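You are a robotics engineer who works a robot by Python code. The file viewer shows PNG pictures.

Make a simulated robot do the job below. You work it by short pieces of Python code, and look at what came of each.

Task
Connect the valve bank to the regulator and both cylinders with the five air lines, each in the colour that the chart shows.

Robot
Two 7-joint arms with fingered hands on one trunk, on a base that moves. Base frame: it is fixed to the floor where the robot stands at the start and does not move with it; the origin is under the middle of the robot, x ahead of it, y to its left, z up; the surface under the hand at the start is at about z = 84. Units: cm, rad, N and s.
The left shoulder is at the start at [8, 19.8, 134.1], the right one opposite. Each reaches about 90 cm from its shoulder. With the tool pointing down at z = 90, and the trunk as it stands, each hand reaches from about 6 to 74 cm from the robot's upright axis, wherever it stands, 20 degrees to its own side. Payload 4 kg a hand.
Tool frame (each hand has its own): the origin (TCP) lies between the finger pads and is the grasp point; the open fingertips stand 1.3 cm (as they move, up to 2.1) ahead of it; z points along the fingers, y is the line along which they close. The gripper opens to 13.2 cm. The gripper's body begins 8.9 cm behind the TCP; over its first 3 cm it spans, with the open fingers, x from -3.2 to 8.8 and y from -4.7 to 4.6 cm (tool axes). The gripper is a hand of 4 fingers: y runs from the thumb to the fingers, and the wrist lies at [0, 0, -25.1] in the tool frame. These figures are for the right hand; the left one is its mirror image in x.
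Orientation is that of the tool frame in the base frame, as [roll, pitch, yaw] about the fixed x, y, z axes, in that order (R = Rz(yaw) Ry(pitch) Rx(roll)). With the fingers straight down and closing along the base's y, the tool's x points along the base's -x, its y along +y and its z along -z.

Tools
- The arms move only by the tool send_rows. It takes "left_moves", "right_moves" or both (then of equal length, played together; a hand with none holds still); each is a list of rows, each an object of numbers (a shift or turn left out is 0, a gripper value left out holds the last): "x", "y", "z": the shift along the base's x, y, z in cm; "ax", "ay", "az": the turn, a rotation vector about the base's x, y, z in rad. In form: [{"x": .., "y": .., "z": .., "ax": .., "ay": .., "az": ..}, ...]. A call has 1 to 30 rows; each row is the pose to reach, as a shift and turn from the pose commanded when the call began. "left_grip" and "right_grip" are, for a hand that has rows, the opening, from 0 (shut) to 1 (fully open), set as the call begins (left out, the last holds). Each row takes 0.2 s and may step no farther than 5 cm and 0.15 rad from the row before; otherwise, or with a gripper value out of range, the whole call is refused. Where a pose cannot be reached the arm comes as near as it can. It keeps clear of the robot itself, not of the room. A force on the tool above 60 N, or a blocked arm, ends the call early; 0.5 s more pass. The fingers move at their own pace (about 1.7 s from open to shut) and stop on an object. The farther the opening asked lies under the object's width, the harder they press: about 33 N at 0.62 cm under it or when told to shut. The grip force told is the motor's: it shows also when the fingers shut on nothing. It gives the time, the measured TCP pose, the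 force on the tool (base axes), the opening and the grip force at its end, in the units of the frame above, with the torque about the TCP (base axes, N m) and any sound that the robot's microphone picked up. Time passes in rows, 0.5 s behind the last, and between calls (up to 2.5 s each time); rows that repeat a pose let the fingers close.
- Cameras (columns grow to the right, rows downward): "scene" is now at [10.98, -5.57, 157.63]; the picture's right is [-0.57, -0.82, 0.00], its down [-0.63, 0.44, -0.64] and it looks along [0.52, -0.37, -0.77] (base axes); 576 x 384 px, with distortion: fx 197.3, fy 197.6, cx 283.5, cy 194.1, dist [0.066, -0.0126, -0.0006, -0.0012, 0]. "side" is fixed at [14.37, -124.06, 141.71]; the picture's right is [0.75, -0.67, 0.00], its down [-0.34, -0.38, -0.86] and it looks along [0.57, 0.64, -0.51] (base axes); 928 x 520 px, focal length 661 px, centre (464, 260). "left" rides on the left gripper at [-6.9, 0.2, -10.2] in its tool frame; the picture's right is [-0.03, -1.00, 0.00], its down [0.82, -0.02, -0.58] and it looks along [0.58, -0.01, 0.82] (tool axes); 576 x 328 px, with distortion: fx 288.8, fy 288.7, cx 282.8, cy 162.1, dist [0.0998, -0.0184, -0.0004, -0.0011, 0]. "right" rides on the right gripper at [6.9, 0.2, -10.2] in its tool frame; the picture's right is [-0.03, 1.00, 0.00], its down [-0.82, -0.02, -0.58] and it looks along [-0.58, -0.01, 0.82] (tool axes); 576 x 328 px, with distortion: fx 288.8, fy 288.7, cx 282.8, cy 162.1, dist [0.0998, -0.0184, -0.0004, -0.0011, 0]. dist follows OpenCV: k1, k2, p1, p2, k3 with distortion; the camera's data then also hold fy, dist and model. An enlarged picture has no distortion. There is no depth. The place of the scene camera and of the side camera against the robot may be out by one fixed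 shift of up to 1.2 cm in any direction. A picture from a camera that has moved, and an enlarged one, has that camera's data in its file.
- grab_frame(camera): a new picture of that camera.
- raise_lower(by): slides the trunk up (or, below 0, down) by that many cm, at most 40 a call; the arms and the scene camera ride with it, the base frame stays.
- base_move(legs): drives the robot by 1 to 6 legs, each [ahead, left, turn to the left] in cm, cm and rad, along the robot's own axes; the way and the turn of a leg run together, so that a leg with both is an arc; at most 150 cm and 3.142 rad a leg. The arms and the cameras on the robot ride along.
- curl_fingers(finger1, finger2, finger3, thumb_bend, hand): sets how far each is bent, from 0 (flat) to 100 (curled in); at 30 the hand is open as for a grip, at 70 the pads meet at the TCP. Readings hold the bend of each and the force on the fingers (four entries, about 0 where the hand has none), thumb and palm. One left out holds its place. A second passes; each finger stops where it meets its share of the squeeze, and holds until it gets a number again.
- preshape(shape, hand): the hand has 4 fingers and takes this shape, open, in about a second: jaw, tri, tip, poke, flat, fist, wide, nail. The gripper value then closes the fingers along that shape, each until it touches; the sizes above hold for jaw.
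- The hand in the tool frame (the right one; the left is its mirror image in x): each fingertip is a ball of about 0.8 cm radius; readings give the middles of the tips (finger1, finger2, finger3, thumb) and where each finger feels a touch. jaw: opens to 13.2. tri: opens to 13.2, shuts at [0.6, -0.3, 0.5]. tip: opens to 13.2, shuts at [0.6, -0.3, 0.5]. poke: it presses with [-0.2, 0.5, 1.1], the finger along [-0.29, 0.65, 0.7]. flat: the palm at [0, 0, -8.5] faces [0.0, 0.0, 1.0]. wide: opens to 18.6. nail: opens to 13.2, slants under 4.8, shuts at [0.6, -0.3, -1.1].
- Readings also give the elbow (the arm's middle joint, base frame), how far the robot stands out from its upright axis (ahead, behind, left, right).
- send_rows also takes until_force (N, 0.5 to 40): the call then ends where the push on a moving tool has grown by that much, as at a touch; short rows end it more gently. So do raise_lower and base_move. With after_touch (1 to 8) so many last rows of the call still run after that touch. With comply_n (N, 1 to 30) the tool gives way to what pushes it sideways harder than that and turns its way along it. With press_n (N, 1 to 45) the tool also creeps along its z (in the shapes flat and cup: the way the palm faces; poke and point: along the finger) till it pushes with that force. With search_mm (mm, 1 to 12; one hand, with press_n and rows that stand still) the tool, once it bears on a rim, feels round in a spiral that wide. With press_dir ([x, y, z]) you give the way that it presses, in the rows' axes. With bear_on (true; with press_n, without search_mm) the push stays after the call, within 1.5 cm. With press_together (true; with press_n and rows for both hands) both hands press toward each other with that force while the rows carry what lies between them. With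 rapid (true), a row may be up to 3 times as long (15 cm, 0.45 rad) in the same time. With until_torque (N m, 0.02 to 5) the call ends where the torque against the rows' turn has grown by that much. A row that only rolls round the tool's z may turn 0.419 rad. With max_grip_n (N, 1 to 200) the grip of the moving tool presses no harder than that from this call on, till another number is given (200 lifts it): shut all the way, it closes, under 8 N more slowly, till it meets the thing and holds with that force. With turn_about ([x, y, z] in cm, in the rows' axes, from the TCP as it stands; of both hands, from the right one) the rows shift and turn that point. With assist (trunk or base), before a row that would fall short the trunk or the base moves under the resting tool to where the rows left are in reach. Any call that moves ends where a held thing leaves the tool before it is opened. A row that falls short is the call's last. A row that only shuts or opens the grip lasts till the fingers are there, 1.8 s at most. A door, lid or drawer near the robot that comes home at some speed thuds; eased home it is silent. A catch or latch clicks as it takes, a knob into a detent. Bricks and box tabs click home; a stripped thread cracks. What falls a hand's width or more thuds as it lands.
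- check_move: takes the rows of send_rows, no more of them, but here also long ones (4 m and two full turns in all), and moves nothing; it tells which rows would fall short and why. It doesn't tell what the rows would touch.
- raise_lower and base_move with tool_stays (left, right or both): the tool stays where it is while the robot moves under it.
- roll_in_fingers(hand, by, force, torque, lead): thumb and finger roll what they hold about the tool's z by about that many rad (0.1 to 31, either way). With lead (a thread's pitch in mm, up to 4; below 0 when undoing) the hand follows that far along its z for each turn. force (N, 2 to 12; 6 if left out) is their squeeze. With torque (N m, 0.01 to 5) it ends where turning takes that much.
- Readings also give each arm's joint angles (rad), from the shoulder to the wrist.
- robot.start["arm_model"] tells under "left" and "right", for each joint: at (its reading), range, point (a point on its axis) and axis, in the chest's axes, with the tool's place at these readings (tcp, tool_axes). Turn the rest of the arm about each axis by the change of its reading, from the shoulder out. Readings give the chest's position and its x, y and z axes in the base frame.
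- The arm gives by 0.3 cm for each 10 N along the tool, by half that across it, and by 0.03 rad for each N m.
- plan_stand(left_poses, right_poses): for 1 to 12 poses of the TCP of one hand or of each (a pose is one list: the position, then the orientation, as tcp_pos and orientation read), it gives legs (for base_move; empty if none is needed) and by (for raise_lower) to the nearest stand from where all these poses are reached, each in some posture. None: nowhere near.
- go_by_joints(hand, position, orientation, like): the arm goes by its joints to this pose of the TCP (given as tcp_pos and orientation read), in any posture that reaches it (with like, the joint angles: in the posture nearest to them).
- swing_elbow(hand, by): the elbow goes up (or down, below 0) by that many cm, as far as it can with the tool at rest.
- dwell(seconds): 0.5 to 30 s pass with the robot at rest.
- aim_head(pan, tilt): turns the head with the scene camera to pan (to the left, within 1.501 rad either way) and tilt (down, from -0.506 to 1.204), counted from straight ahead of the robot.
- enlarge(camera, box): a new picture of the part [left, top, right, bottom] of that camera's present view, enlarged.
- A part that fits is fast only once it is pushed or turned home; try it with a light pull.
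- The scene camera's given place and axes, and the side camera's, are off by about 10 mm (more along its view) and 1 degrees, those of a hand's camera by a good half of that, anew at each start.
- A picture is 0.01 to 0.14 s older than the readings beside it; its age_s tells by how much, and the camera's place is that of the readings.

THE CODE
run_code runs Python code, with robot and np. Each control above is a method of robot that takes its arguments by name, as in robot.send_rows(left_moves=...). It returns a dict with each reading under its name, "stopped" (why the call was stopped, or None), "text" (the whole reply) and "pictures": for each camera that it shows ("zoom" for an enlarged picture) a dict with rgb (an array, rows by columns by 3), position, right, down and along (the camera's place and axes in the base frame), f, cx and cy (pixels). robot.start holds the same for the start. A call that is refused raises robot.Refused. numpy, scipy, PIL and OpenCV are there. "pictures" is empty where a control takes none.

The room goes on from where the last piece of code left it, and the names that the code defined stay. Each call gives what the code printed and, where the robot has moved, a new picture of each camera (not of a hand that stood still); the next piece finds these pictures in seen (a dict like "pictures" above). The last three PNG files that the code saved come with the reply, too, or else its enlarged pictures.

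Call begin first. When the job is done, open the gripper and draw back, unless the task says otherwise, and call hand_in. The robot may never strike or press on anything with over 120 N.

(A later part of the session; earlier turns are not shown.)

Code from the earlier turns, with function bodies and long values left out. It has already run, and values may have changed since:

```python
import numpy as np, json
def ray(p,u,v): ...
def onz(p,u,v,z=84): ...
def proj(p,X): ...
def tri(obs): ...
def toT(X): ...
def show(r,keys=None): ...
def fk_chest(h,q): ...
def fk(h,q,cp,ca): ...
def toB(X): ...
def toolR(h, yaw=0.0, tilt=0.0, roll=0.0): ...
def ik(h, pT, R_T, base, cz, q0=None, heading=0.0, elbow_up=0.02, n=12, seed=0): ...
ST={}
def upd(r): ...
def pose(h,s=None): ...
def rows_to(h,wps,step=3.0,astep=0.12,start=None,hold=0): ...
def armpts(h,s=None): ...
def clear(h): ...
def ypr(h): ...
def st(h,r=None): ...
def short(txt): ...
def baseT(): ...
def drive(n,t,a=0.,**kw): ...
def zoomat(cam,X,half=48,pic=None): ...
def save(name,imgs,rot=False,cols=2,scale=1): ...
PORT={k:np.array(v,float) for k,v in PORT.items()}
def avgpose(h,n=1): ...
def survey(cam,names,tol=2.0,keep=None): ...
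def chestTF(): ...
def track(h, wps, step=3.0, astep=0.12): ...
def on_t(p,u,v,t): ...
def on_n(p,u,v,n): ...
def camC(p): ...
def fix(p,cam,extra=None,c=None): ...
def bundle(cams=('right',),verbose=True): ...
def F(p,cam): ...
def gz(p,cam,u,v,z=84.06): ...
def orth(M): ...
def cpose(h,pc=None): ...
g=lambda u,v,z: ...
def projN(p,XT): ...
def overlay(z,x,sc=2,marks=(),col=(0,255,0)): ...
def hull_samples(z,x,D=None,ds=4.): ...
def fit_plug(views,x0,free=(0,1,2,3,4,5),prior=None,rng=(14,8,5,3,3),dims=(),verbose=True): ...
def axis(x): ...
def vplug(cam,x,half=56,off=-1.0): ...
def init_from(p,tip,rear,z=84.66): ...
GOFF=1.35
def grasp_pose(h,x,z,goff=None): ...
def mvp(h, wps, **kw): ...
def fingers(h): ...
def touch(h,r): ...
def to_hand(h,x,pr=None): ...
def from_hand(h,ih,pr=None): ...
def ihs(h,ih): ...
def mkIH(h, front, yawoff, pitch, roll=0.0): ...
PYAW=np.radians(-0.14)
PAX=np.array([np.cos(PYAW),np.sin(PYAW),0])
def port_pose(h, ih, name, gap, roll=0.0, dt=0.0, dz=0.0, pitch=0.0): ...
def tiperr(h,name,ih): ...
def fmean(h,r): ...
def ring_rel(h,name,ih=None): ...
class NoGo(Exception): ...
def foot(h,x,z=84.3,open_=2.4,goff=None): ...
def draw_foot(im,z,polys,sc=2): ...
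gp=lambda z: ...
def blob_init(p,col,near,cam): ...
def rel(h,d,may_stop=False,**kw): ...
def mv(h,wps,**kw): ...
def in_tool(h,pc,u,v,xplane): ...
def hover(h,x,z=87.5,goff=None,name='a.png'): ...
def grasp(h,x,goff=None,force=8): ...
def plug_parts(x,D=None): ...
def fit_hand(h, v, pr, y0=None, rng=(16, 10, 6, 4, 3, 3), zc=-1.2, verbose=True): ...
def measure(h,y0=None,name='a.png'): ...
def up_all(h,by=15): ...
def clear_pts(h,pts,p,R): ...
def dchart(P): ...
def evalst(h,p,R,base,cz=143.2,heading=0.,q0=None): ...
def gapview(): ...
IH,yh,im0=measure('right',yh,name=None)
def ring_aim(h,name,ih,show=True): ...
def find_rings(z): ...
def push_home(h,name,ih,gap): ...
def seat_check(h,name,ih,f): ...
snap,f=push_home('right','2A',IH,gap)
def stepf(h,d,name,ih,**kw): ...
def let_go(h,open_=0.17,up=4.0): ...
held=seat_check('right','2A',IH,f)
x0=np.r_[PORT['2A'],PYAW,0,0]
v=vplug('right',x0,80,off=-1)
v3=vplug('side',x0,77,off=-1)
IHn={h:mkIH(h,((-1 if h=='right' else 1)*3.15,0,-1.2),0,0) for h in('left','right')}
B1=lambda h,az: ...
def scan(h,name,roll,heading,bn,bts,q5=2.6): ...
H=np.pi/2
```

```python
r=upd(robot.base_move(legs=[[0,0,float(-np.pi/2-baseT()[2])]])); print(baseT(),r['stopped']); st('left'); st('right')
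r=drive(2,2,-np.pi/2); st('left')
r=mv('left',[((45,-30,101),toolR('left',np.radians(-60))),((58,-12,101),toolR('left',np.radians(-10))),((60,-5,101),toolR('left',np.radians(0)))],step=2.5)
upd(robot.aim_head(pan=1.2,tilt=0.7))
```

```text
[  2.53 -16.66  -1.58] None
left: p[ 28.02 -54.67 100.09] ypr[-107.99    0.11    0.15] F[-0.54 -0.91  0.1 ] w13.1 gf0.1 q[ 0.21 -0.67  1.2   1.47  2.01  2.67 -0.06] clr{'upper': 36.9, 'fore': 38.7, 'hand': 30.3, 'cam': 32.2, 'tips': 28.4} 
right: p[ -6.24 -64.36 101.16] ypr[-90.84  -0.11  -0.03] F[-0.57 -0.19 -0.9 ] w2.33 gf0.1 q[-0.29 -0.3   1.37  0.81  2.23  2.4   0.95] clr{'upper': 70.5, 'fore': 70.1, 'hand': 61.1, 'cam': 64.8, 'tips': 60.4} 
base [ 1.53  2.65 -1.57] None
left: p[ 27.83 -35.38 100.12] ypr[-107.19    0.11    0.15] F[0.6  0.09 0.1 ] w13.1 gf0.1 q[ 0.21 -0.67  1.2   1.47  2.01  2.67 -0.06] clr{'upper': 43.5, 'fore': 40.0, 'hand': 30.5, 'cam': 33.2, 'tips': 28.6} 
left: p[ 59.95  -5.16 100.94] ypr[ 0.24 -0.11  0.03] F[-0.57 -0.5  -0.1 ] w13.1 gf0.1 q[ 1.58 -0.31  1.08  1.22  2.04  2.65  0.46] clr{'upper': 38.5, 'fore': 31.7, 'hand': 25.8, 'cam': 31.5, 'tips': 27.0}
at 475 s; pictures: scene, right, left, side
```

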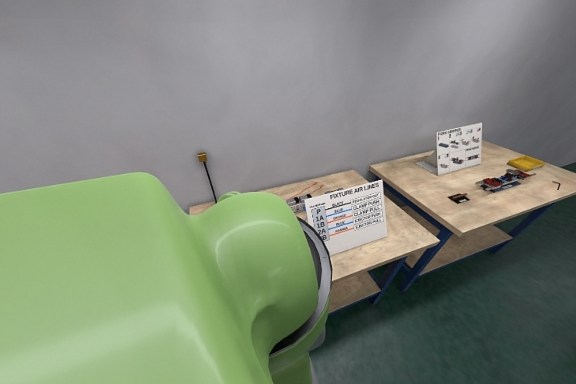

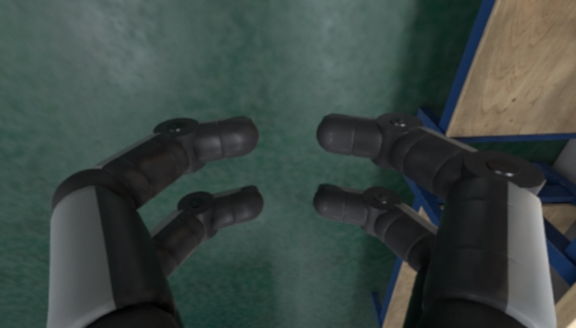

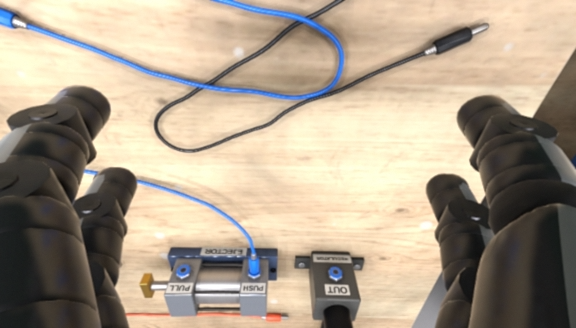

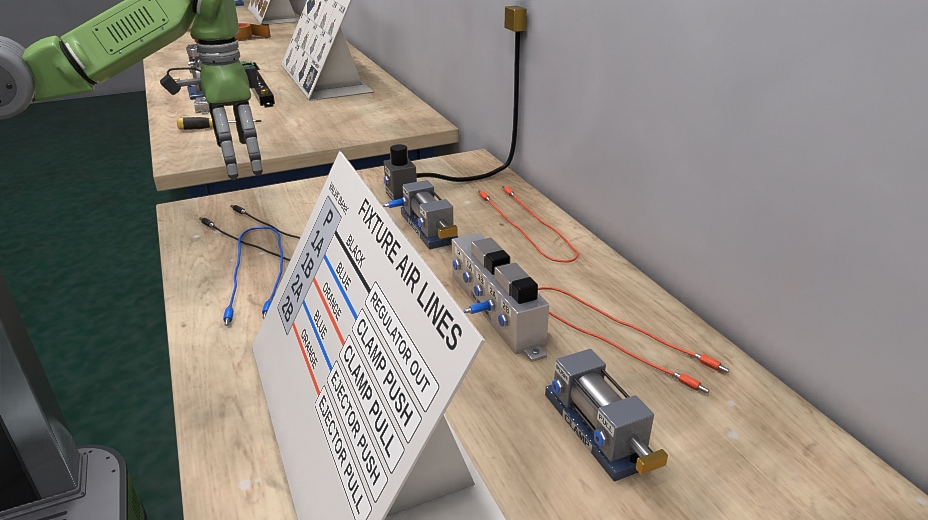

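```python
r=drive(17,0.5,-np.pi/2)
r=drive(22.8,0.5,-np.pi/2); st('left'); print(ST['stands out'])
r=upd(robot.preshape(shape='nail',hand='left'))
r=rel('left',(0,0,0),hold=0,grip=0.19,max_grip_n=20); fingers('left')
survey('left',['EPULL','REG'])
vw=F(robot.enlarge(camera='left',box=[144,80,432,244])['pictures']['zoom'],'left'); p,R=cpose('left')
save('a.png',[overlay(vw,None,marks=[p+R@np.array(t) for t in ST['left_fingertips']])])
```

```text
base [17.27  0.29 -1.57] None
base [20.89  0.45 -1.57] stopped in leg 1: the robot was blocked (base on something outside, left, 0.25 m up); the commanded pose is now the measured one
left: p[ 79.58  -7.34 100.88] ypr[ 0.07 -0.17  0.15] F[ 0.28 -0.54 -0.4 ] w13.1 gf0.0 q[ 1.58 -0.31  1.08  1.22  2.04  2.65  0.46] clr{'upper': 26.1, 'fore': 26.0, 'hand': 24.1, 'cam': 25.6, 'tips': 26.1} 
[54.0, 27.5, 64.6, 27.8]
left: p[ 79.57  -7.25 101.01] ypr[ 0.01 -0.06  0.03] F[-0.06  0.19 -0.4 ] w2.51 gf0.1 q[ 1.58 -0.3   1.08  1.22  2.04  2.64  0.46] clr{'upper': 26.3, 'fore': 26.2, 'hand': 24.2, 'cam': 25.7, 'tips': 26.2} 
  tips [[-1.76, 2.07, -1.1], [1.81, 2.07, -1.13], [1.78, -2.06, -1.05], [-1.74, -2.09, -1.09]] ff [0.0, 0.1, 0.1, 0.1, 0.1, 0.0] bend [68.0, 68.0, 68.0, 52.0]
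left []
at 483 s; pictures: scene, right, left, side, a.png
```

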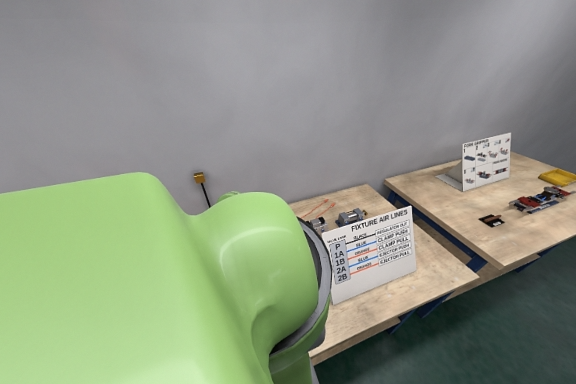

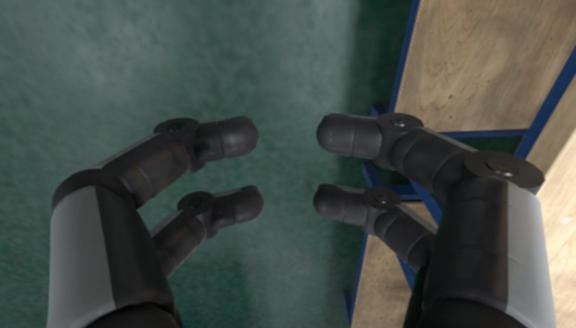

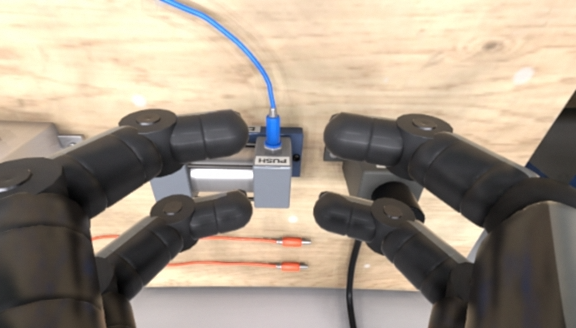

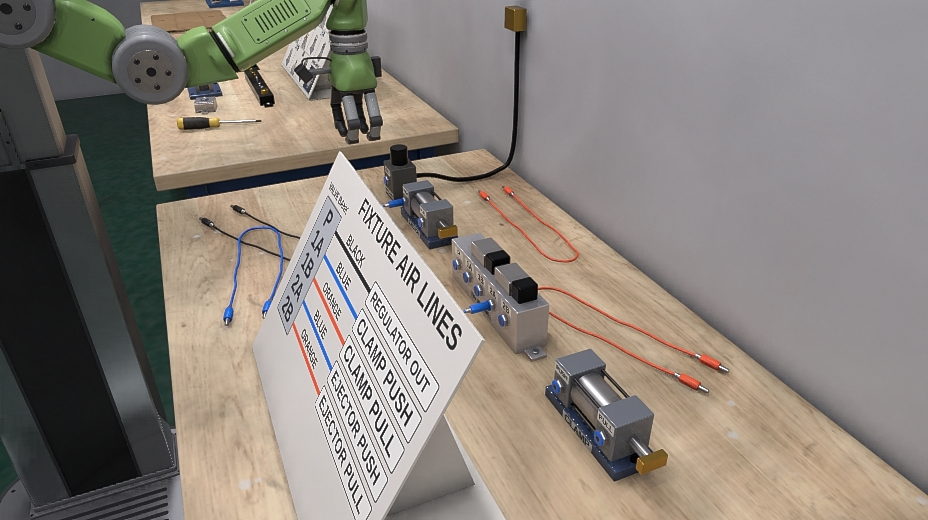

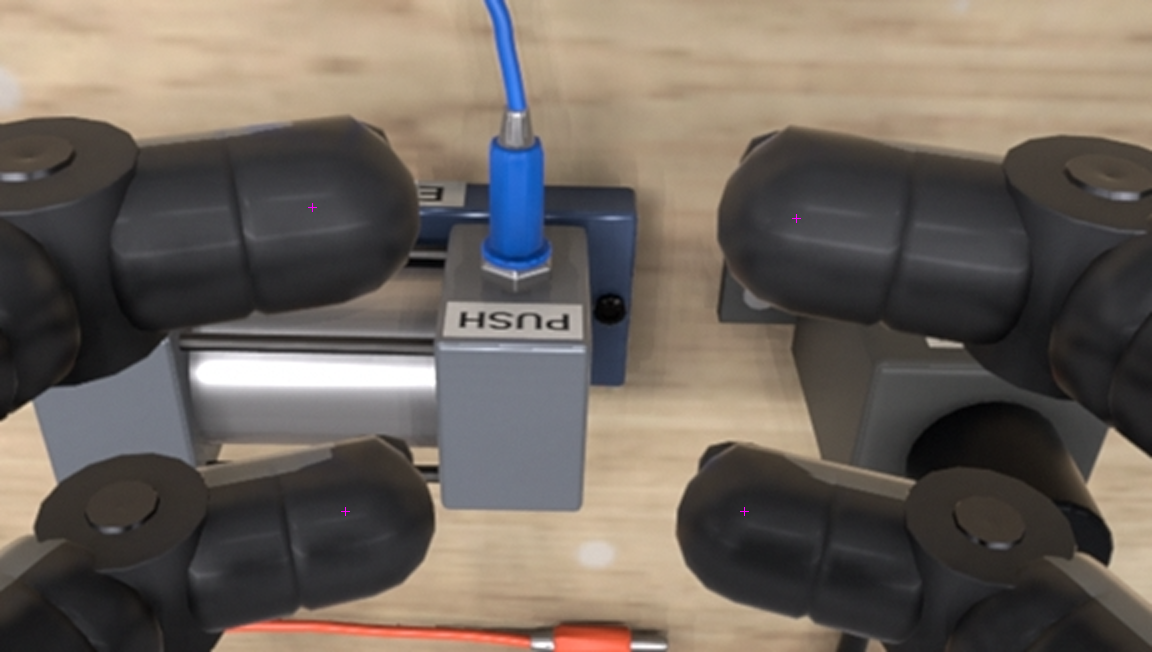

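```python
z=F(zoomat('side',PORT['CPULL'],77),'side'); print('CPULL ring',find_rings(z),projN(z,PORT['CPULL']))
r=mv('left',[((92,-7,100),toolR('left',np.radians(88)))],step=2.5)
r=upd(robot.raise_lower(by=-14,tool_stays='left')); st('left',r)
r=mv('left',[((99,-7,97),toolR('left',np.radians(88),0,-0.08)),((101.5,-7,91),None)],step=2.0,until_force=5)
r=upd(robot.raise_lower(by=-12,tool_stays='left')); st('left',r); print(ST['chest position'],armpts('left'))
```

```text
CPULL ring [(446.7792053222656, 219.8427276611328, 20.522010803222656, 48.86601257324219)] [[446.9  219.75]]
left: p[91.93 -7.08 99.93] ypr[87.79 -0.11 -0.09] F[-0.29 -0.41  0.2 ] w2.51 gf0.0 q[1.58 0.42 0.35 1.17 2.15 2.52 2.09] clr{'upper': 22.5, 'fore': 25.6, 'hand': 30.4, 'cam': 27.6, 'tips': 32.4} 
left: p[91.91 -7.05 99.94] ypr[88.19 -0.11  0.09] F[ 0.16 -0.16  0.4 ] w2.51 gf0.0 q[1.58 0.42 0.43 1.18 1.97 2.73 1.93] clr{'upper': 21.8, 'fore': 25.2, 'hand': 30.4, 'cam': 27.7, 'tips': 32.4} 
left: p[101.63  -7.05  91.13] ypr[88.24 -0.34 -4.5 ] F[-0.54 -0.91  0.3 ] w2.51 gf0.0 q[ 1.59  0.91 -0.09  0.76  2.59  1.81  2.53] clr{'upper': 22.0, 'fore': 26.5, 'hand': 36.1, 'cam': 35.6, 'tips': 36.8} 
left: p[101.54  -7.02  91.03] ypr[88.13 -0.23 -4.62] F[0.7  1.07 0.2 ] w2.51 gf0.1 q[1.59 0.88 0.04 0.99 2.29 2.33 2.24] clr{'upper': 20.7, 'fore': 26.5, 'hand': 36.1, 'cam': 35.5, 'tips': 36.7} 
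[20.41, -6.26, 127.13] [[ 41.25  -7.46 137.09]
 [ 41.22  -7.47 127.09]
 [ 54.16  -7.29 116.39]
 [ 69.73  -7.08 109.14]
 [ 80.14  -6.93 109.08]
 [ 99.64  -6.65 116.16]
 [100.2   -6.7  109.18]]
at 498 s; pictures: scene, right, left, side, 825_zoom.png
```

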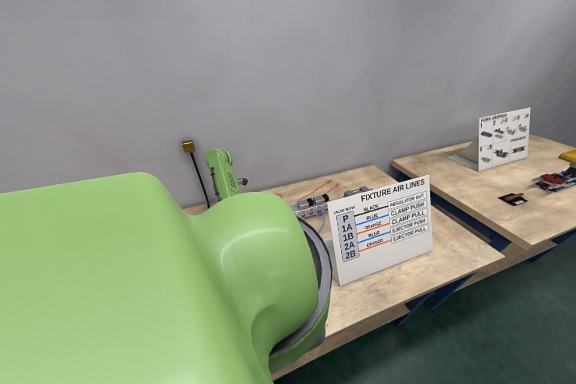

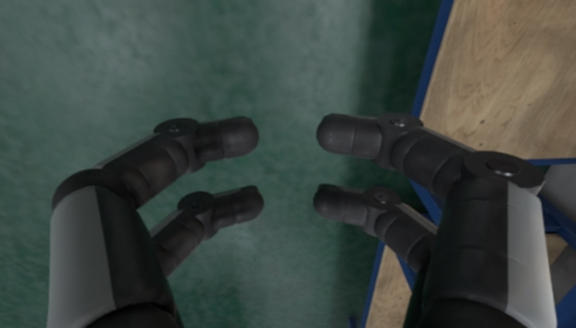

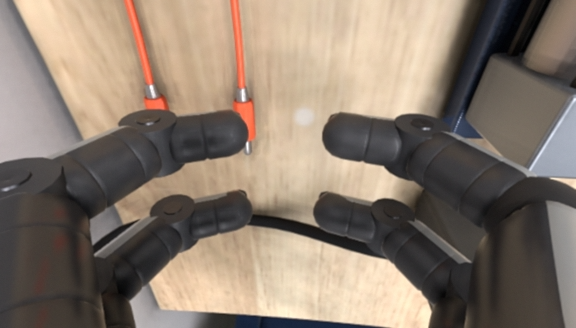

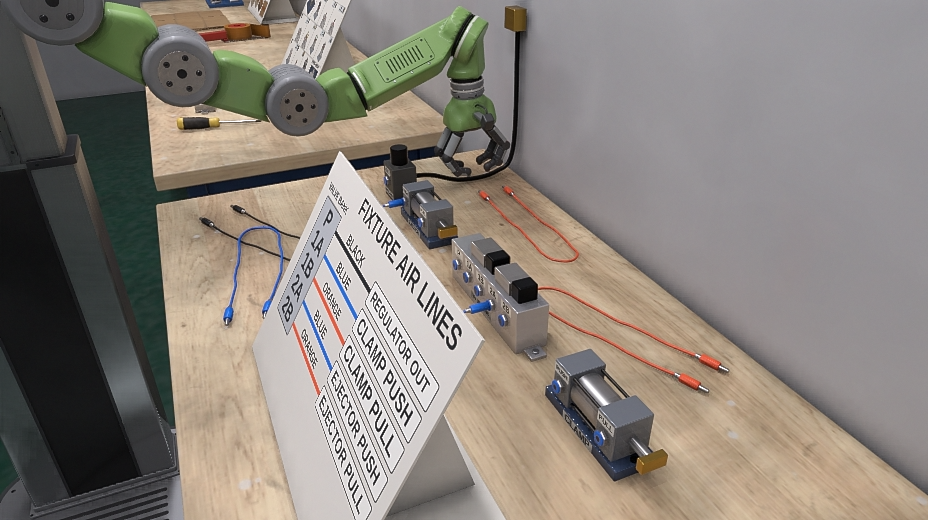

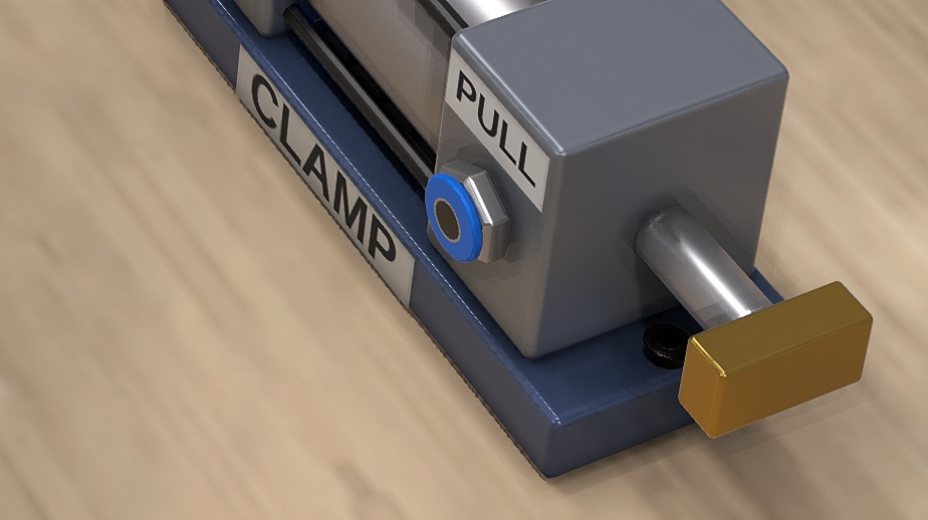

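```python
LEAN=dict(tilt=0.,roll=0.)
def grasp_pose(h,x,z,goff=None):
    s=-1 if h=='right' else 1
    d=np.array([np.cos(x[3]),np.sin(x[3]),0]); c=x[:3]-d*(goff or GOFF); c[2]=z+1.1
    R=toolR(h,x[3],LEAN['tilt'],LEAN['roll']); return c-R@np.array([s*1.8,0,-1.1]),R
pc=F(robot.grab_frame(camera='left')['pictures']['left'],'left')
xo=init_from(pc,(249,154),(240,90)); print(xo)
r=upd(robot.raise_lower(by=-10,tool_stays='left')); st('left',r); print(ST['chest position'][2])
for roll in (0,-0.03,-0.05,-0.08):
    LEAN.update(tilt=-0.09,roll=roll)
    print(roll,short(robot.check_move(left_moves=rows_to('left',[grasp_pose('left',xo,87),grasp_pose('left',xo,83.6)]))['text']))
```

```text
len 4.51
[104.37  -4.07  84.66   1.61   0.     0.  ]
left: p[101.51  -7.09  91.16] ypr[88.13 -0.23 -4.62] F[ 1.1  -0.48 -0.1 ] w2.51 gf0.1 q[1.59 0.93 0.11 1.01 2.09 2.59 2.04] clr{'upper': 21.0, 'fore': 27.2, 'hand': 36.0, 'cam': 35.4, 'tips': 36.7} 
120.94
0 every row is in reach
-0.03 every row is in reach
-0.05 every row is in reach
-0.08 every row is in reach
at 503 s; pictures: scene, right, side
```

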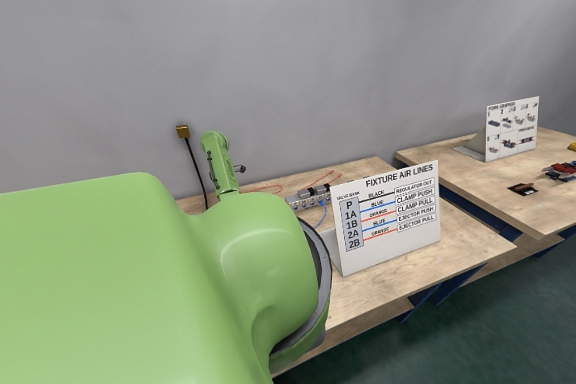

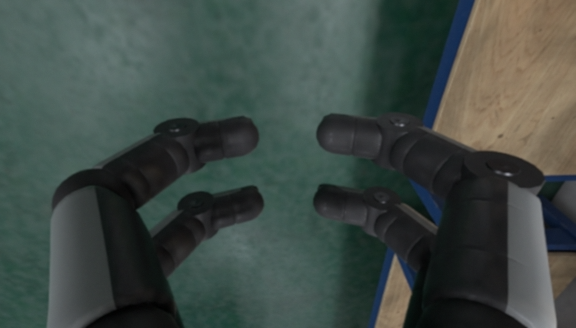

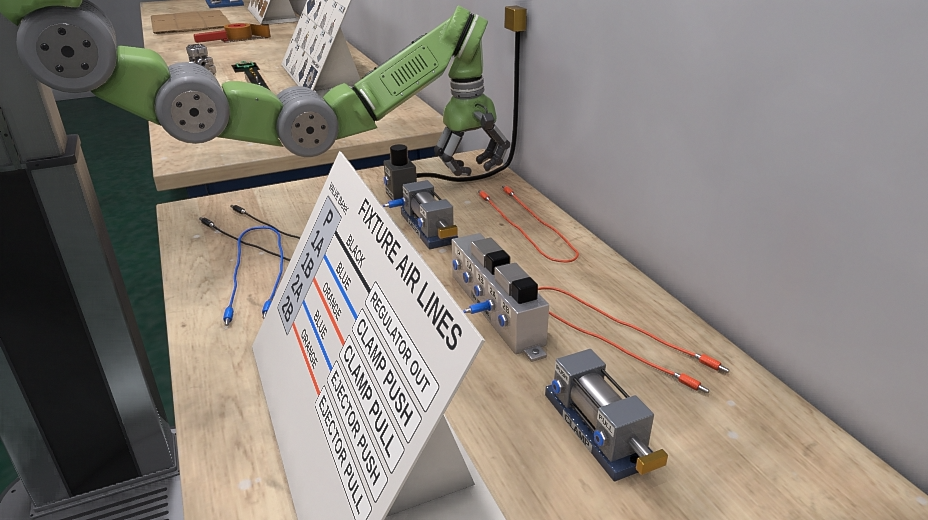

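```python
LEAN.update(tilt=-0.09,roll=-0.025)
r=upd(robot.swing_elbow(hand='left',by=8)); st('left',r)
xo=hover('left',xo); st('left'); print(ST['chest position'][2],armpts('left')[2:4])
```

```text
left: p[101.51  -7.08  91.17] ypr[88.13 -0.17 -4.62] F[0.79 0.15 0.  ] w2.51 gf0.0 q[1.59 0.84 0.24 0.9  2.21 2.44 2.16] clr{'upper': 20.8, 'fore': 26.8, 'hand': 36.1, 'cam': 35.4, 'tips': 36.7} 
fit [104.5   -4.24  84.66] [89.89  0.    0.  ] n 116 med 0.23 {}
left: p[104.54  -7.25  87.54] ypr[92.14 -5.44 -1.35] F[-0.   -0.32  0.  ] w2.51 gf0.1 q[ 1.62  1.19 -0.09  0.58  2.56  2.04  2.46] clr{'upper': 22.0, 'fore': 29.0, 'hand': 38.2, 'cam': 37.9, 'tips': 38.3} 
123.46 [[ 56.86  -6.77 117.16]
 [ 73.46  -6.06 112.79]]
at 507 s; pictures: scene, left, side, a.png
```

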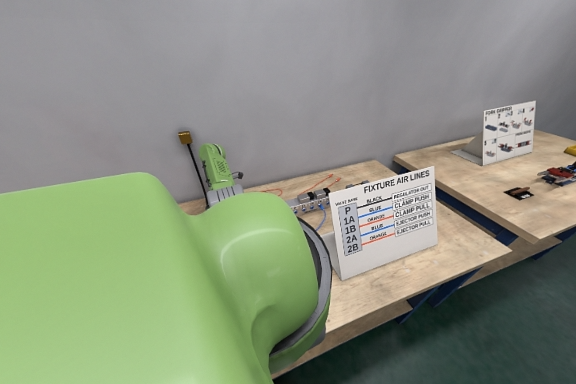

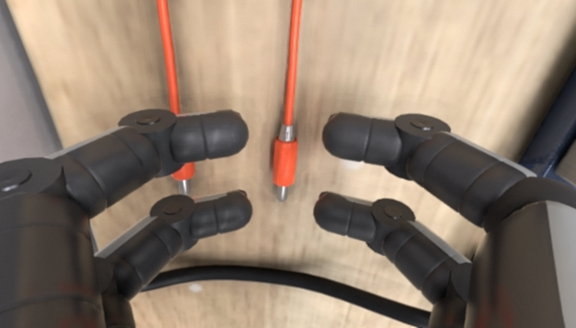

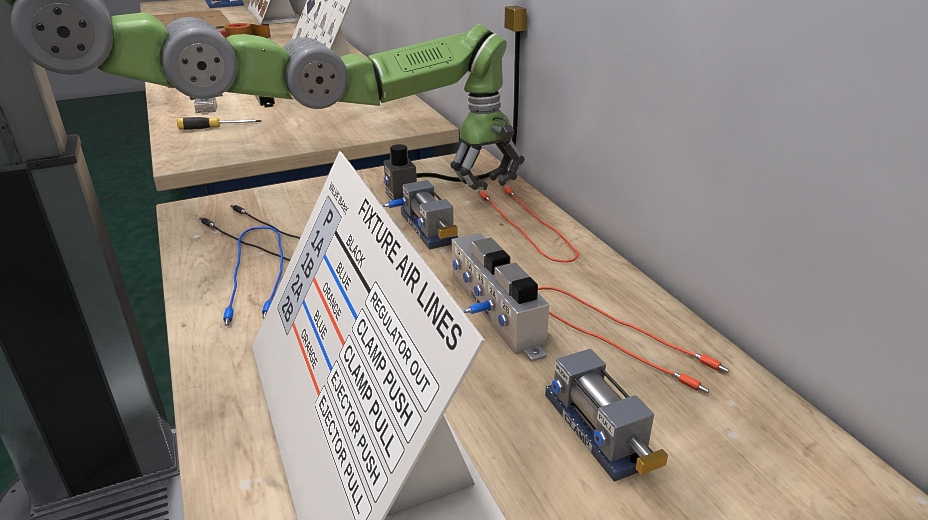

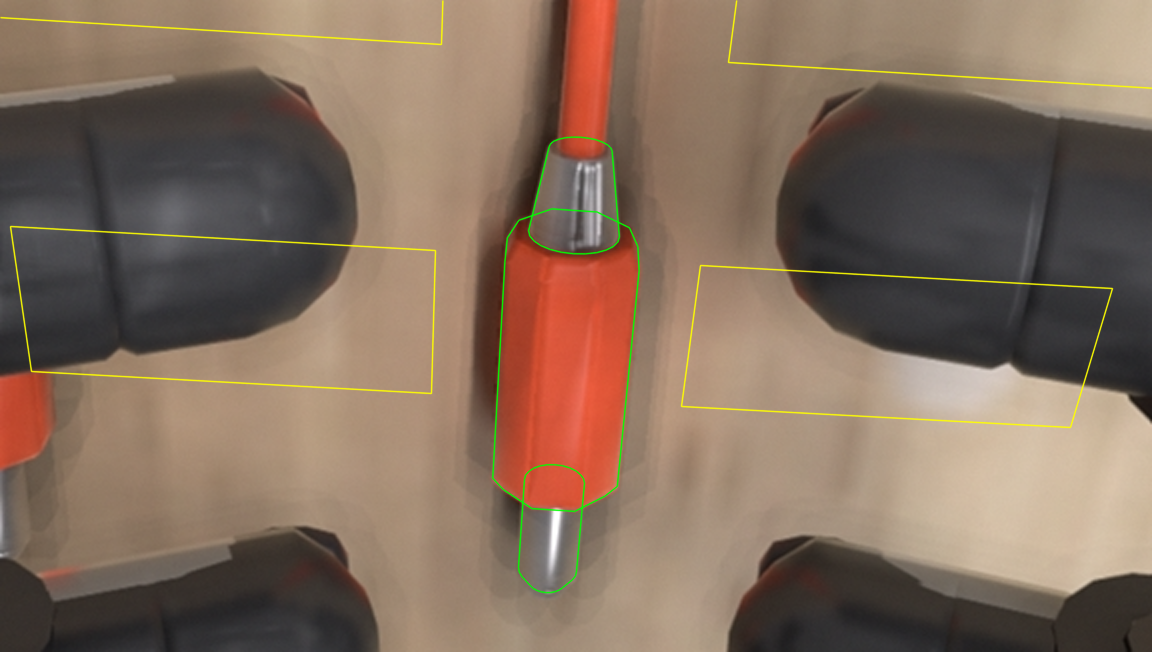

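```python
xo=grasp('left',xo)
IHL,yl,im=measure('left',[GOFF,0,0,0.09,0])
```

```text
fit [104.37  -4.32  84.66] [89.87  0.    0.  ] n 124 med 0.31 {}
last correction [ 0.1  -0.02 -0.43]
left: p[104.52  -7.31  83.91] ypr[89.39 -4.93 -1.47] F[ 0.03 -0.73  1.8 ] w2.51 gf0.2 q[ 1.61  1.24 -0.16  0.47  2.64  1.85  2.5 ] clr{'upper': 22.0, 'fore': 28.8, 'hand': 37.2, 'cam': 36.3, 'tips': 38.0} STOP stopped in row 9 (left hand): the force on the tool changed by as much as was asked; the commanded pose now lies on the row's line, as far along as the tool got
touch z 83.91
  tips [[-1.76, 2.07, -1.1], [1.84, 2.02, -1.12], [1.77, -2.0, -1.09], [-1.92, -2.02, -1.09]] ff [0.1, 0.0, 2.4, 0.0, 0.0, 0.0] bend [68.0, 68.0, 68.0, 52.0]
left: p[104.46  -7.28  83.82] ypr[89.51 -5.27 -1.7 ] F[-0.91  0.54  1.8 ] w0.0 gf7.7 q[ 1.61  1.25 -0.17  0.47  2.65  1.84  2.51] clr{'upper': 22.0, 'fore': 28.8, 'hand': 37.2, 'cam': 36.2, 'tips': 37.9} 
  tips [[-1.89, 0.58, -1.02], [1.84, 1.15, -1.14], [1.84, -1.14, -1.22], [-1.86, -0.82, -0.88]] ff [0.0, 6.2, 6.9, 0.1, 0.1, 0.0] bend [75.0, 73.0, 73.0, 62.0]
   ['left_touch: [-, [1.87, 0.59, -1.23], [1.78, -0.57, -1.03], -]']
left: p[104.43  -7.47  86.09] ypr[89.45 -5.04 -1.52] F[ 0.82 -0.89 -1.  ] w0.0 gf15.6 q[ 1.61  1.19 -0.1   0.56  2.58  1.99  2.45] clr{'upper': 21.9, 'fore': 28.8, 'hand': 37.6, 'cam': 36.8, 'tips': 37.9} 
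  tips [[-1.89, 0.58, -1.02], [1.84, 1.11, -1.18], [1.74, -1.08, -1.24], [-1.78, -0.68, -0.89]] ff [0.0, 12.9, 13.1, 0.1, 0.0, 0.0] bend [75.0, 73.0, 74.0, 62.0]
   ['left_touch: [-, [1.9, 0.62, -1.17], [1.81, -0.64, -1.29], -]']
in hand: front [ 3.02 -0.05 -1.43] tip [ 4.2  -0.01 -1.65] yawoff -2.3 pitch 10.5 n 131 med 0.29
at 517 s; pictures: scene, left, side, a.png
```

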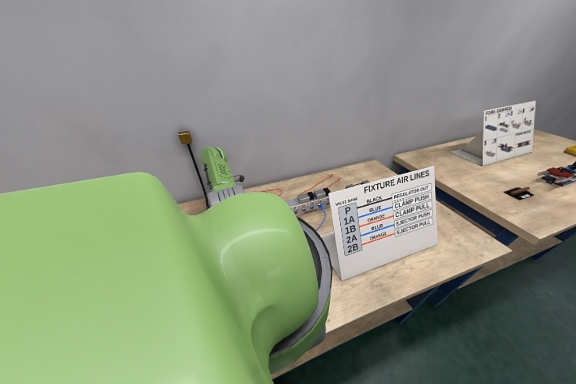

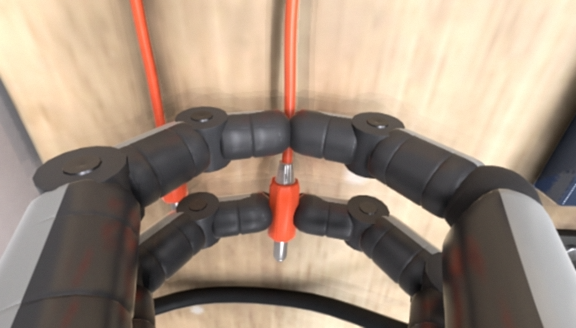

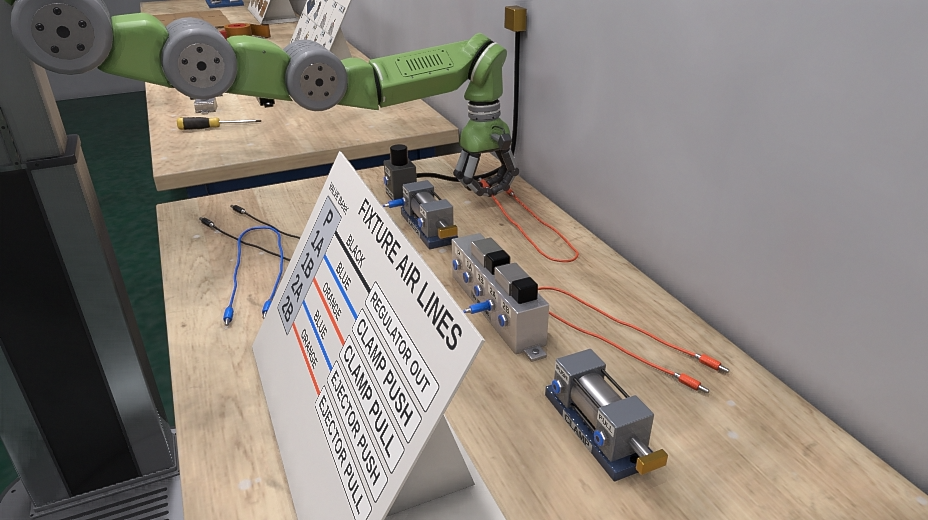

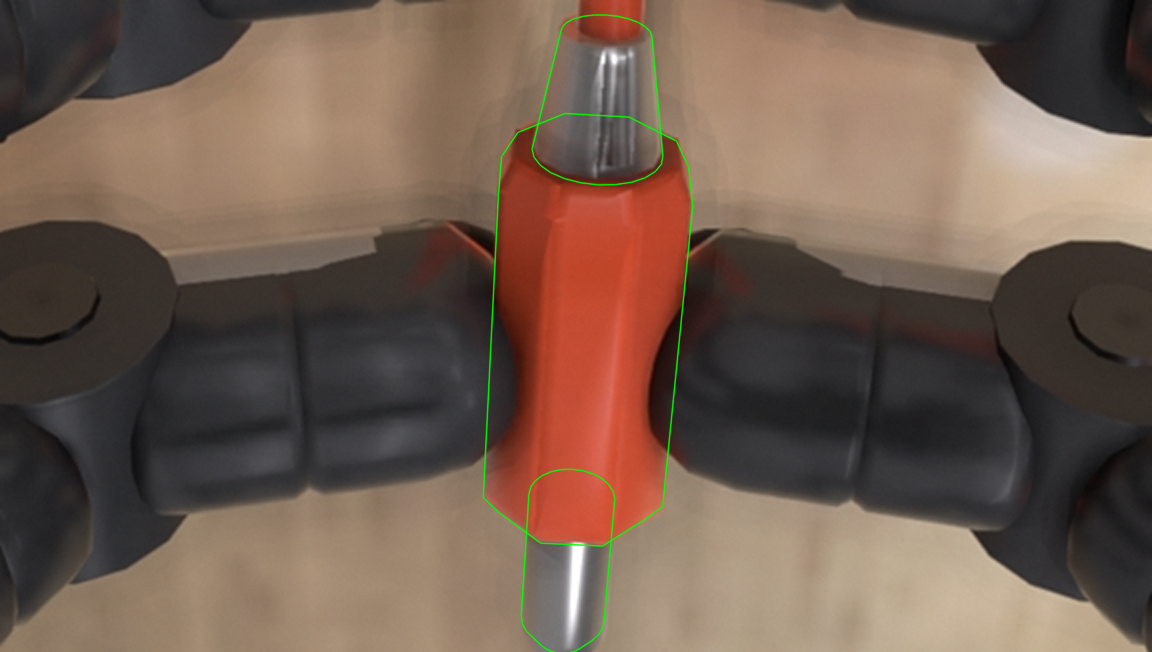

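```python
r=mv('left',[((102,-8,96),toolR('left',np.radians(88),0,0)),((101,-9,104),toolR('left',np.radians(60),0.1))],step=2)
r=upd(robot.raise_lower(by=ST['trunk travel left (down, up)'][1]-0.3)); st('left',r); print(ST['chest position'][2])
p=pose('left')[0]
r=mv('left',[((101,-9,max(p[2],128)),toolR('left',np.radians(0),0.4)),((102,-8,142),toolR('left',0,0.55))],step=1.5); fingers('left')
```

```text
left: p[101.04  -8.84 104.03] ypr[60.11  5.56  0.26] F[ 0.63 -0.    0.1 ] w0.0 gf16.0 q[1.51 0.95 0.67 0.45 1.87 2.73 1.46] clr{'upper': 19.6, 'fore': 25.8, 'hand': 34.7, 'cam': 30.8, 'tips': 36.7} 
left: p[100.98  -8.89 123.4 ] ypr[60.34  5.61  0.32] F[0.79 0.15 0.4 ] w0.0 gf15.8 q[1.51 0.95 0.74 0.35 1.95 2.64 1.54] clr{'upper': 30.2, 'fore': 36.1, 'hand': 40.1, 'cam': 37.7, 'tips': 39.5} 
142.42
left: p[101.94  -8.15 141.98] ypr[-0.45 31.17  0.03] F[-0.91  0.54 -0.9 ] w0.0 gf16.2 q[1.57 0.83 1.2  0.43 2.18 2.47 0.61] clr{'upper': 30.7, 'fore': 42.7, 'hand': 49.5, 'cam': 47.6, 'tips': 49.2} 
  tips [[-1.89, 0.58, -1.02], [1.84, 1.11, -1.18], [1.74, -1.08, -1.24], [-1.78, -0.68, -0.89]] ff [0.0, 13.1, 13.0, 0.1, 0.0, 0.0] bend [75.0, 73.0, 74.0, 62.0]
at 530 s; pictures: scene, right, left, side
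```

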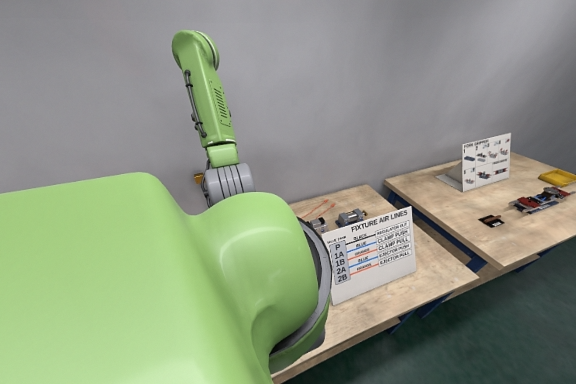

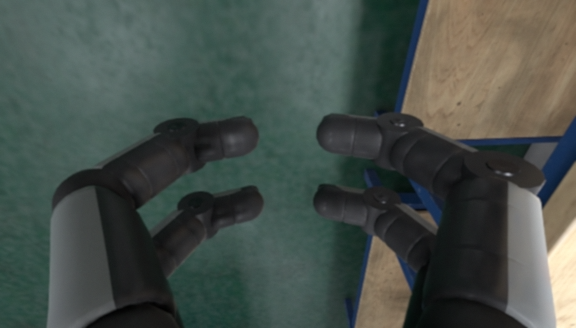

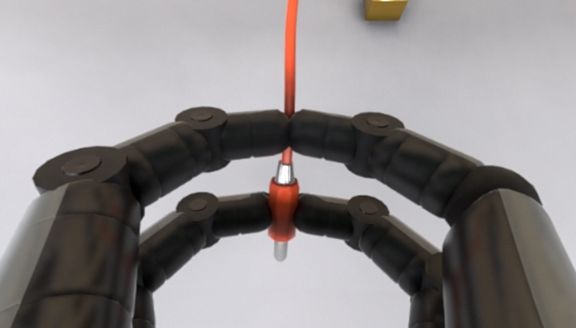

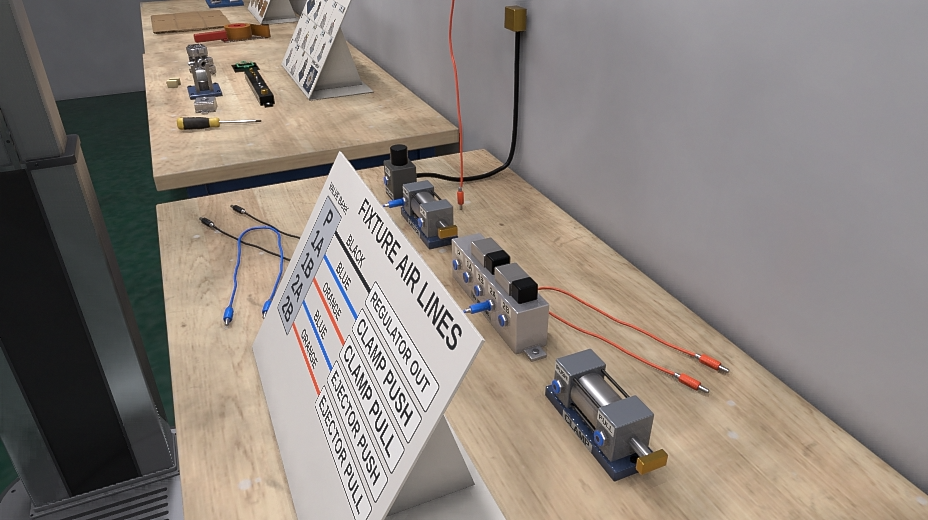

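```python
r=mv('left',[((101,-8,152),toolR('left',0,0.7))],step=1.0)
r=drive(-2,1,-np.pi/2,until_force=5); st('left')
r=drive(-3,13,-np.pi/2,until_force=5); st('left')
r=upd(robot.dwell(seconds=2))
```

```text
left: p[101.04  -8.17 152.07] ypr[ 0.18 40.22 -0.32] F[ 1.02  0.44 -0.9 ] w0.0 gf16.2 q[1.57 0.98 1.23 0.4  2.19 2.47 0.62] clr{'upper': 31.4, 'fore': 47.4, 'hand': 55.5, 'cam': 53.2, 'tips': 55.3} 
base [-1.67  0.9  -1.57] None
left: p[ 78.31  -7.15 151.95] ypr[ 0.3  40.39 -0.32] F[ 1.2  -0.77 -0.7 ] w0.0 gf15.6 q[1.57 0.98 1.23 0.41 2.19 2.47 0.62] clr{'upper': 44.8, 'fore': 50.7, 'hand': 50.4, 'cam': 50.6, 'tips': 47.8} 
base [-3.12 13.07 -1.57] None
left: p[ 76.67   4.7  152.03] ypr[ 0.24 40.39 -0.32] F[-0.1  -0.03 -0.6 ] w0.0 gf16.4 q[1.57 0.98 1.23 0.4  2.19 2.47 0.62] clr{'upper': 53.0, 'fore': 58.0, 'hand': 57.2, 'cam': 58.0, 'tips': 55.0}
at 546 s; pictures: scene, right, left, side
```

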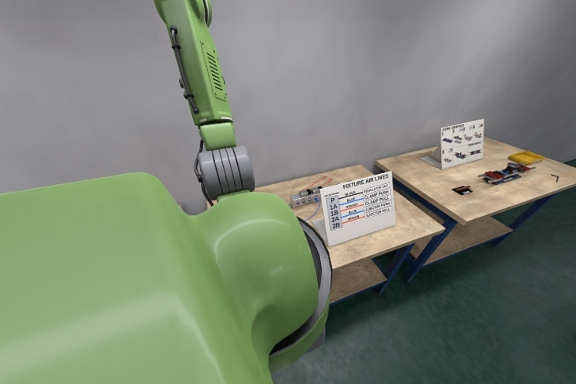

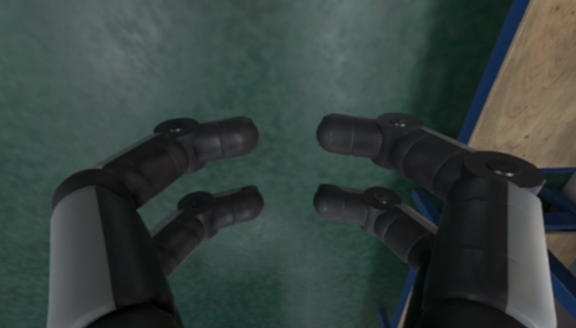

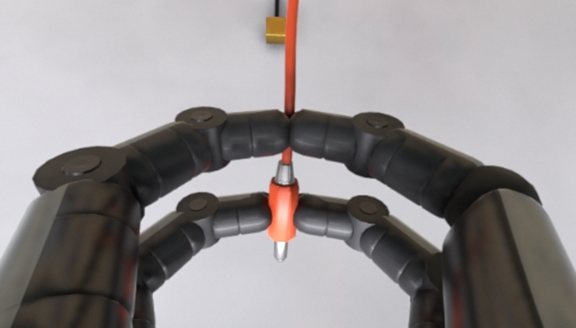

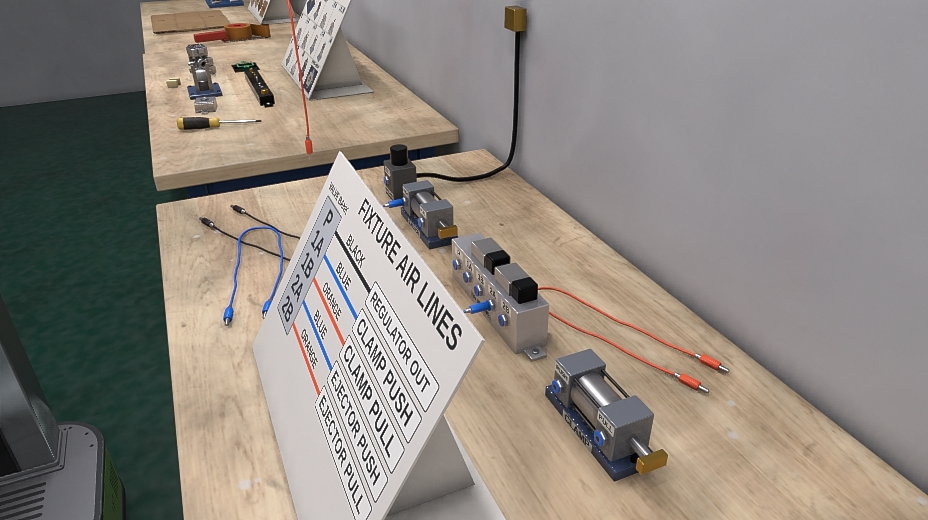

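```python
r=mv('left',[((77,5,142),toolR('left',0,0.55)),((77.5,1,138.5),toolR('left',0,0.5)),((78,-9,130),toolR('left',0,0.35))],step=1.0)
r=drive(6,0,-np.pi/2,tool_stays='left'); st('left',r)
r=mv('left',[((79,-19,118),toolR('left',0,0.15)),((80,-24,108),toolR('left',0,0.0))],step=1.2); fingers('left')
```

```text
Traceback (most recent call last):
  File "code82", line 2, in <module>
    r=mv('left',[((77,5,142),toolR('left',0,0.55)),((77.5,1,138.5),toolR('left',0,0.5)),((78,-9,130),toolR('left',0,0.35))],step=1.0)
  File "code54", line 8, in mv
    r=_mv(h,wps,**kw)
  File "code15", line 22, in mv
    assert len(rows)<=30,len(rows)
           ^^^^^^^^^^^^^
AssertionError: 31
at 546 s; pictures: none, as the robot has not moved
```

```python
r=mv('left',[((77,5,142),toolR('left',0,0.55)),((77.5,1,138.5),toolR('left',0,0.5)),((78,-9,130),toolR('left',0,0.35))],step=1.15)
r=drive(6,0,-np.pi/2,tool_stays='left'); st('left',r)
r=mv('left',[((79,-19,118),toolR('left',0,0.15)),((80,-24,108),toolR('left',0,0.0))],step=1.2); fingers('left')
```

```text
left: p[ 78.12  -8.94 129.99] ypr[ 0.07 20.51 -0.09] F[0.51 0.38 0.  ] w0.0 gf16.0 q[1.32 0.79 0.98 0.44 2.16 2.38 0.89] clr{'upper': 41.3, 'fore': 42.6, 'hand': 33.2, 'cam': 35.4, 'tips': 30.7} 
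base [ 5.76 -0.07 -1.57] None
left: p[ 78.15  -8.89 130.02] ypr[-0.33 20.    0.09] F[ 0.34 -0.41 -0.6 ] w0.0 gf15.9 q[1.57 0.25 1.6  0.49 2.04 2.64 0.48] clr{'upper': 35.6, 'fore': 38.3, 'hand': 33.3, 'cam': 35.5, 'tips': 30.8} 
left: p[ 80.03 -23.98 107.97] ypr[0.07 0.17 0.09] F[ 0.5  -0.26 -0.3 ] w0.0 gf16.0 q[1.29 0.56 0.76 0.54 2.26 2.35 0.98] clr{'upper': 22.5, 'fore': 20.5, 'hand': 11.0, 'cam': 11.8, 'tips': 11.7} 
  tips [[-1.89, 0.58, -1.02], [1.84, 1.11, -1.18], [1.74, -1.08, -1.24], [-1.78, -0.68, -0.89]] ff [0.0, 13.0, 13.2, 0.1, 0.0, 0.1] bend [75.0, 73.0, 74.0, 62.0]
at 565 s; pictures: scene, right, left, side
```

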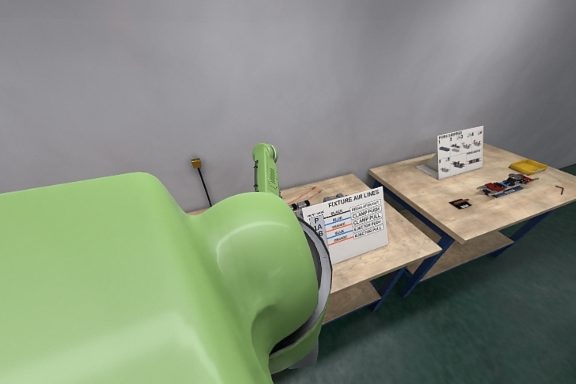

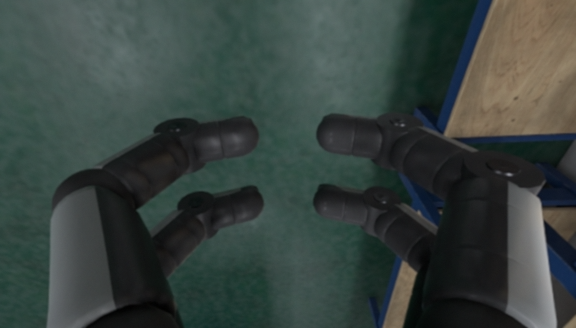

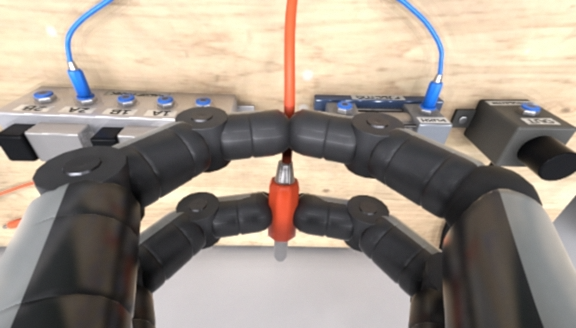

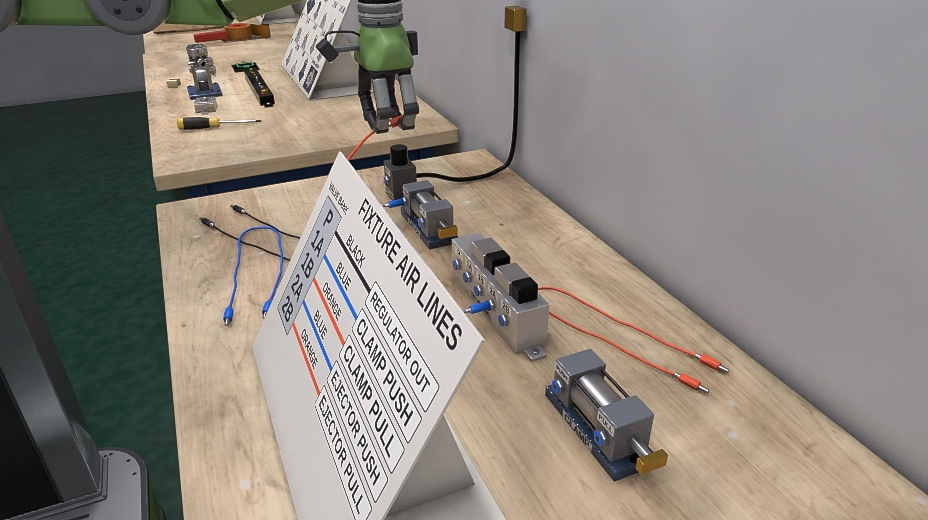

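```python
def measure(h,y0=None,name='a.png'):
    pc=robot.grab_frame(camera=h)['pictures'][h]; pr=cpose(h,pc); s=-1 if h=='right' else 1
    v=F(zoomat(h,pr[0]+pr[1]@np.array([s*2.1,0,-1.3]),90 if h=='right' else 104,pc),h)
    ih,y=fit_hand(h,v,pr,y0); im=overlay(v,from_hand(h,ih,pr))
    if name: save(name,[im])
    return ih,y,im
r=mv('left',[((80.5,-24,100),toolR('left',np.radians(-25),-0.1))],step=1.5)
IHL,yl,im=measure('left',yl,None)
x0=from_hand('left',IHL); v3=vplug('side',x0,77,off=0)
p,R=cpose('left')
im3=overlay(v3,x0,sc=3,marks=[p+R@np.array(t) for t in ST['left_fingertips']]); H_,W_=im3.shape[:2]
save('a.png',[im,im3[H_//2-326:H_//2+326,W_//2-576:W_//2+576]],cols=1)
for bt in (-20,-17,-15,-13):
    for gap in (1.0,-1.4):
        print(bt,gap,evalst('left',*port_pose('left',IHL,'2B',gap,roll=0.3,pitch=0.03),(20.5,bt),cz=142,heading=-np.pi/2,q0=[0.9,0.5,0.6,0.1,2.4,1.5,1.5]))
```

```text
left: p[ 80.44 -23.83  99.98] ypr[-25.14  -5.84  -0.26] F[ 0.82 -0.26  0.3 ] w0.0 gf15.3 q[1.29 0.78 0.41 0.39 2.43 2.08 0.71] clr{'upper': 20.7, 'fore': 16.1, 'hand': 10.5, 'cam': 12.6, 'tips': 12.6} 
in hand: front [ 3.01 -0.07 -1.48] tip [ 4.18 -0.04 -1.76] yawoff -1.4 pitch 13.1 n 126 med 0.44
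-20 1.0 (np.float64(0.0), array([1.02, 0.57, 0.59, 0.05, 2.4 , 1.88, 1.61]), {'upper': 5.4, 'fore': 2.8, 'hand': 9.0, 'cam': 8.5, 'tips': 4.8})
-20 -1.4 (np.float64(0.0), array([1.05, 0.82, 0.28, 0.05, 2.43, 1.79, 1.64]), {'upper': 5.8, 'fore': 4.8, 'hand': 10.6, 'cam': 10.6, 'tips': 6.9})
-17 1.0 (np.float64(0.0), array([0.98, 0.76, 0.37, 0.05, 2.44, 1.83, 1.68]), {'upper': 5.9, 'fore': 3.7, 'hand': 9.0, 'cam': 8.5, 'tips': 4.8})
-17 -1.4 (np.float64(0.26), array([ 1.  ,  1.07, -0.21,  0.32,  2.43,  1.82,  1.66]), {'upper': 5.3, 'fore': 4.5, 'hand': 10.6, 'cam': 10.6, 'tips': 6.9})
-15 1.0 (np.float64(0.0), array([ 0.95,  1.17, -0.21,  0.1 ,  2.52,  1.67,  1.79]), {'upper': 8.1, 'fore': 5.6, 'hand': 9.0, 'cam': 8.5, 'tips': 4.8})
-15 -1.4 (np.float64(1.01), array([ 0.97,  1.08, -0.21,  0.33,  2.45,  1.82,  1.69]), {'upper': 5.6, 'fore': 4.5, 'hand': 10.6, 'cam': 10.6, 'tips': 6.9})
-13 1.0 (np.float64(0.49), array([ 0.92,  1.07, -0.21,  0.33,  2.46,  1.83,  1.73]), {'upper': 5.8, 'fore': 3.8, 'hand': 9.0, 'cam': 8.5, 'tips': 4.8})
-13 -1.4 (np.float64(1.8), array([ 0.94,  1.08, -0.21,  0.33,  2.46,  1.81,  1.72]), {'upper': 5.9, 'fore': 4.6, 'hand': 10.6, 'cam': 10.6, 'tips': 6.9})
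at 567 s; pictures: scene, left, side, a.png
```

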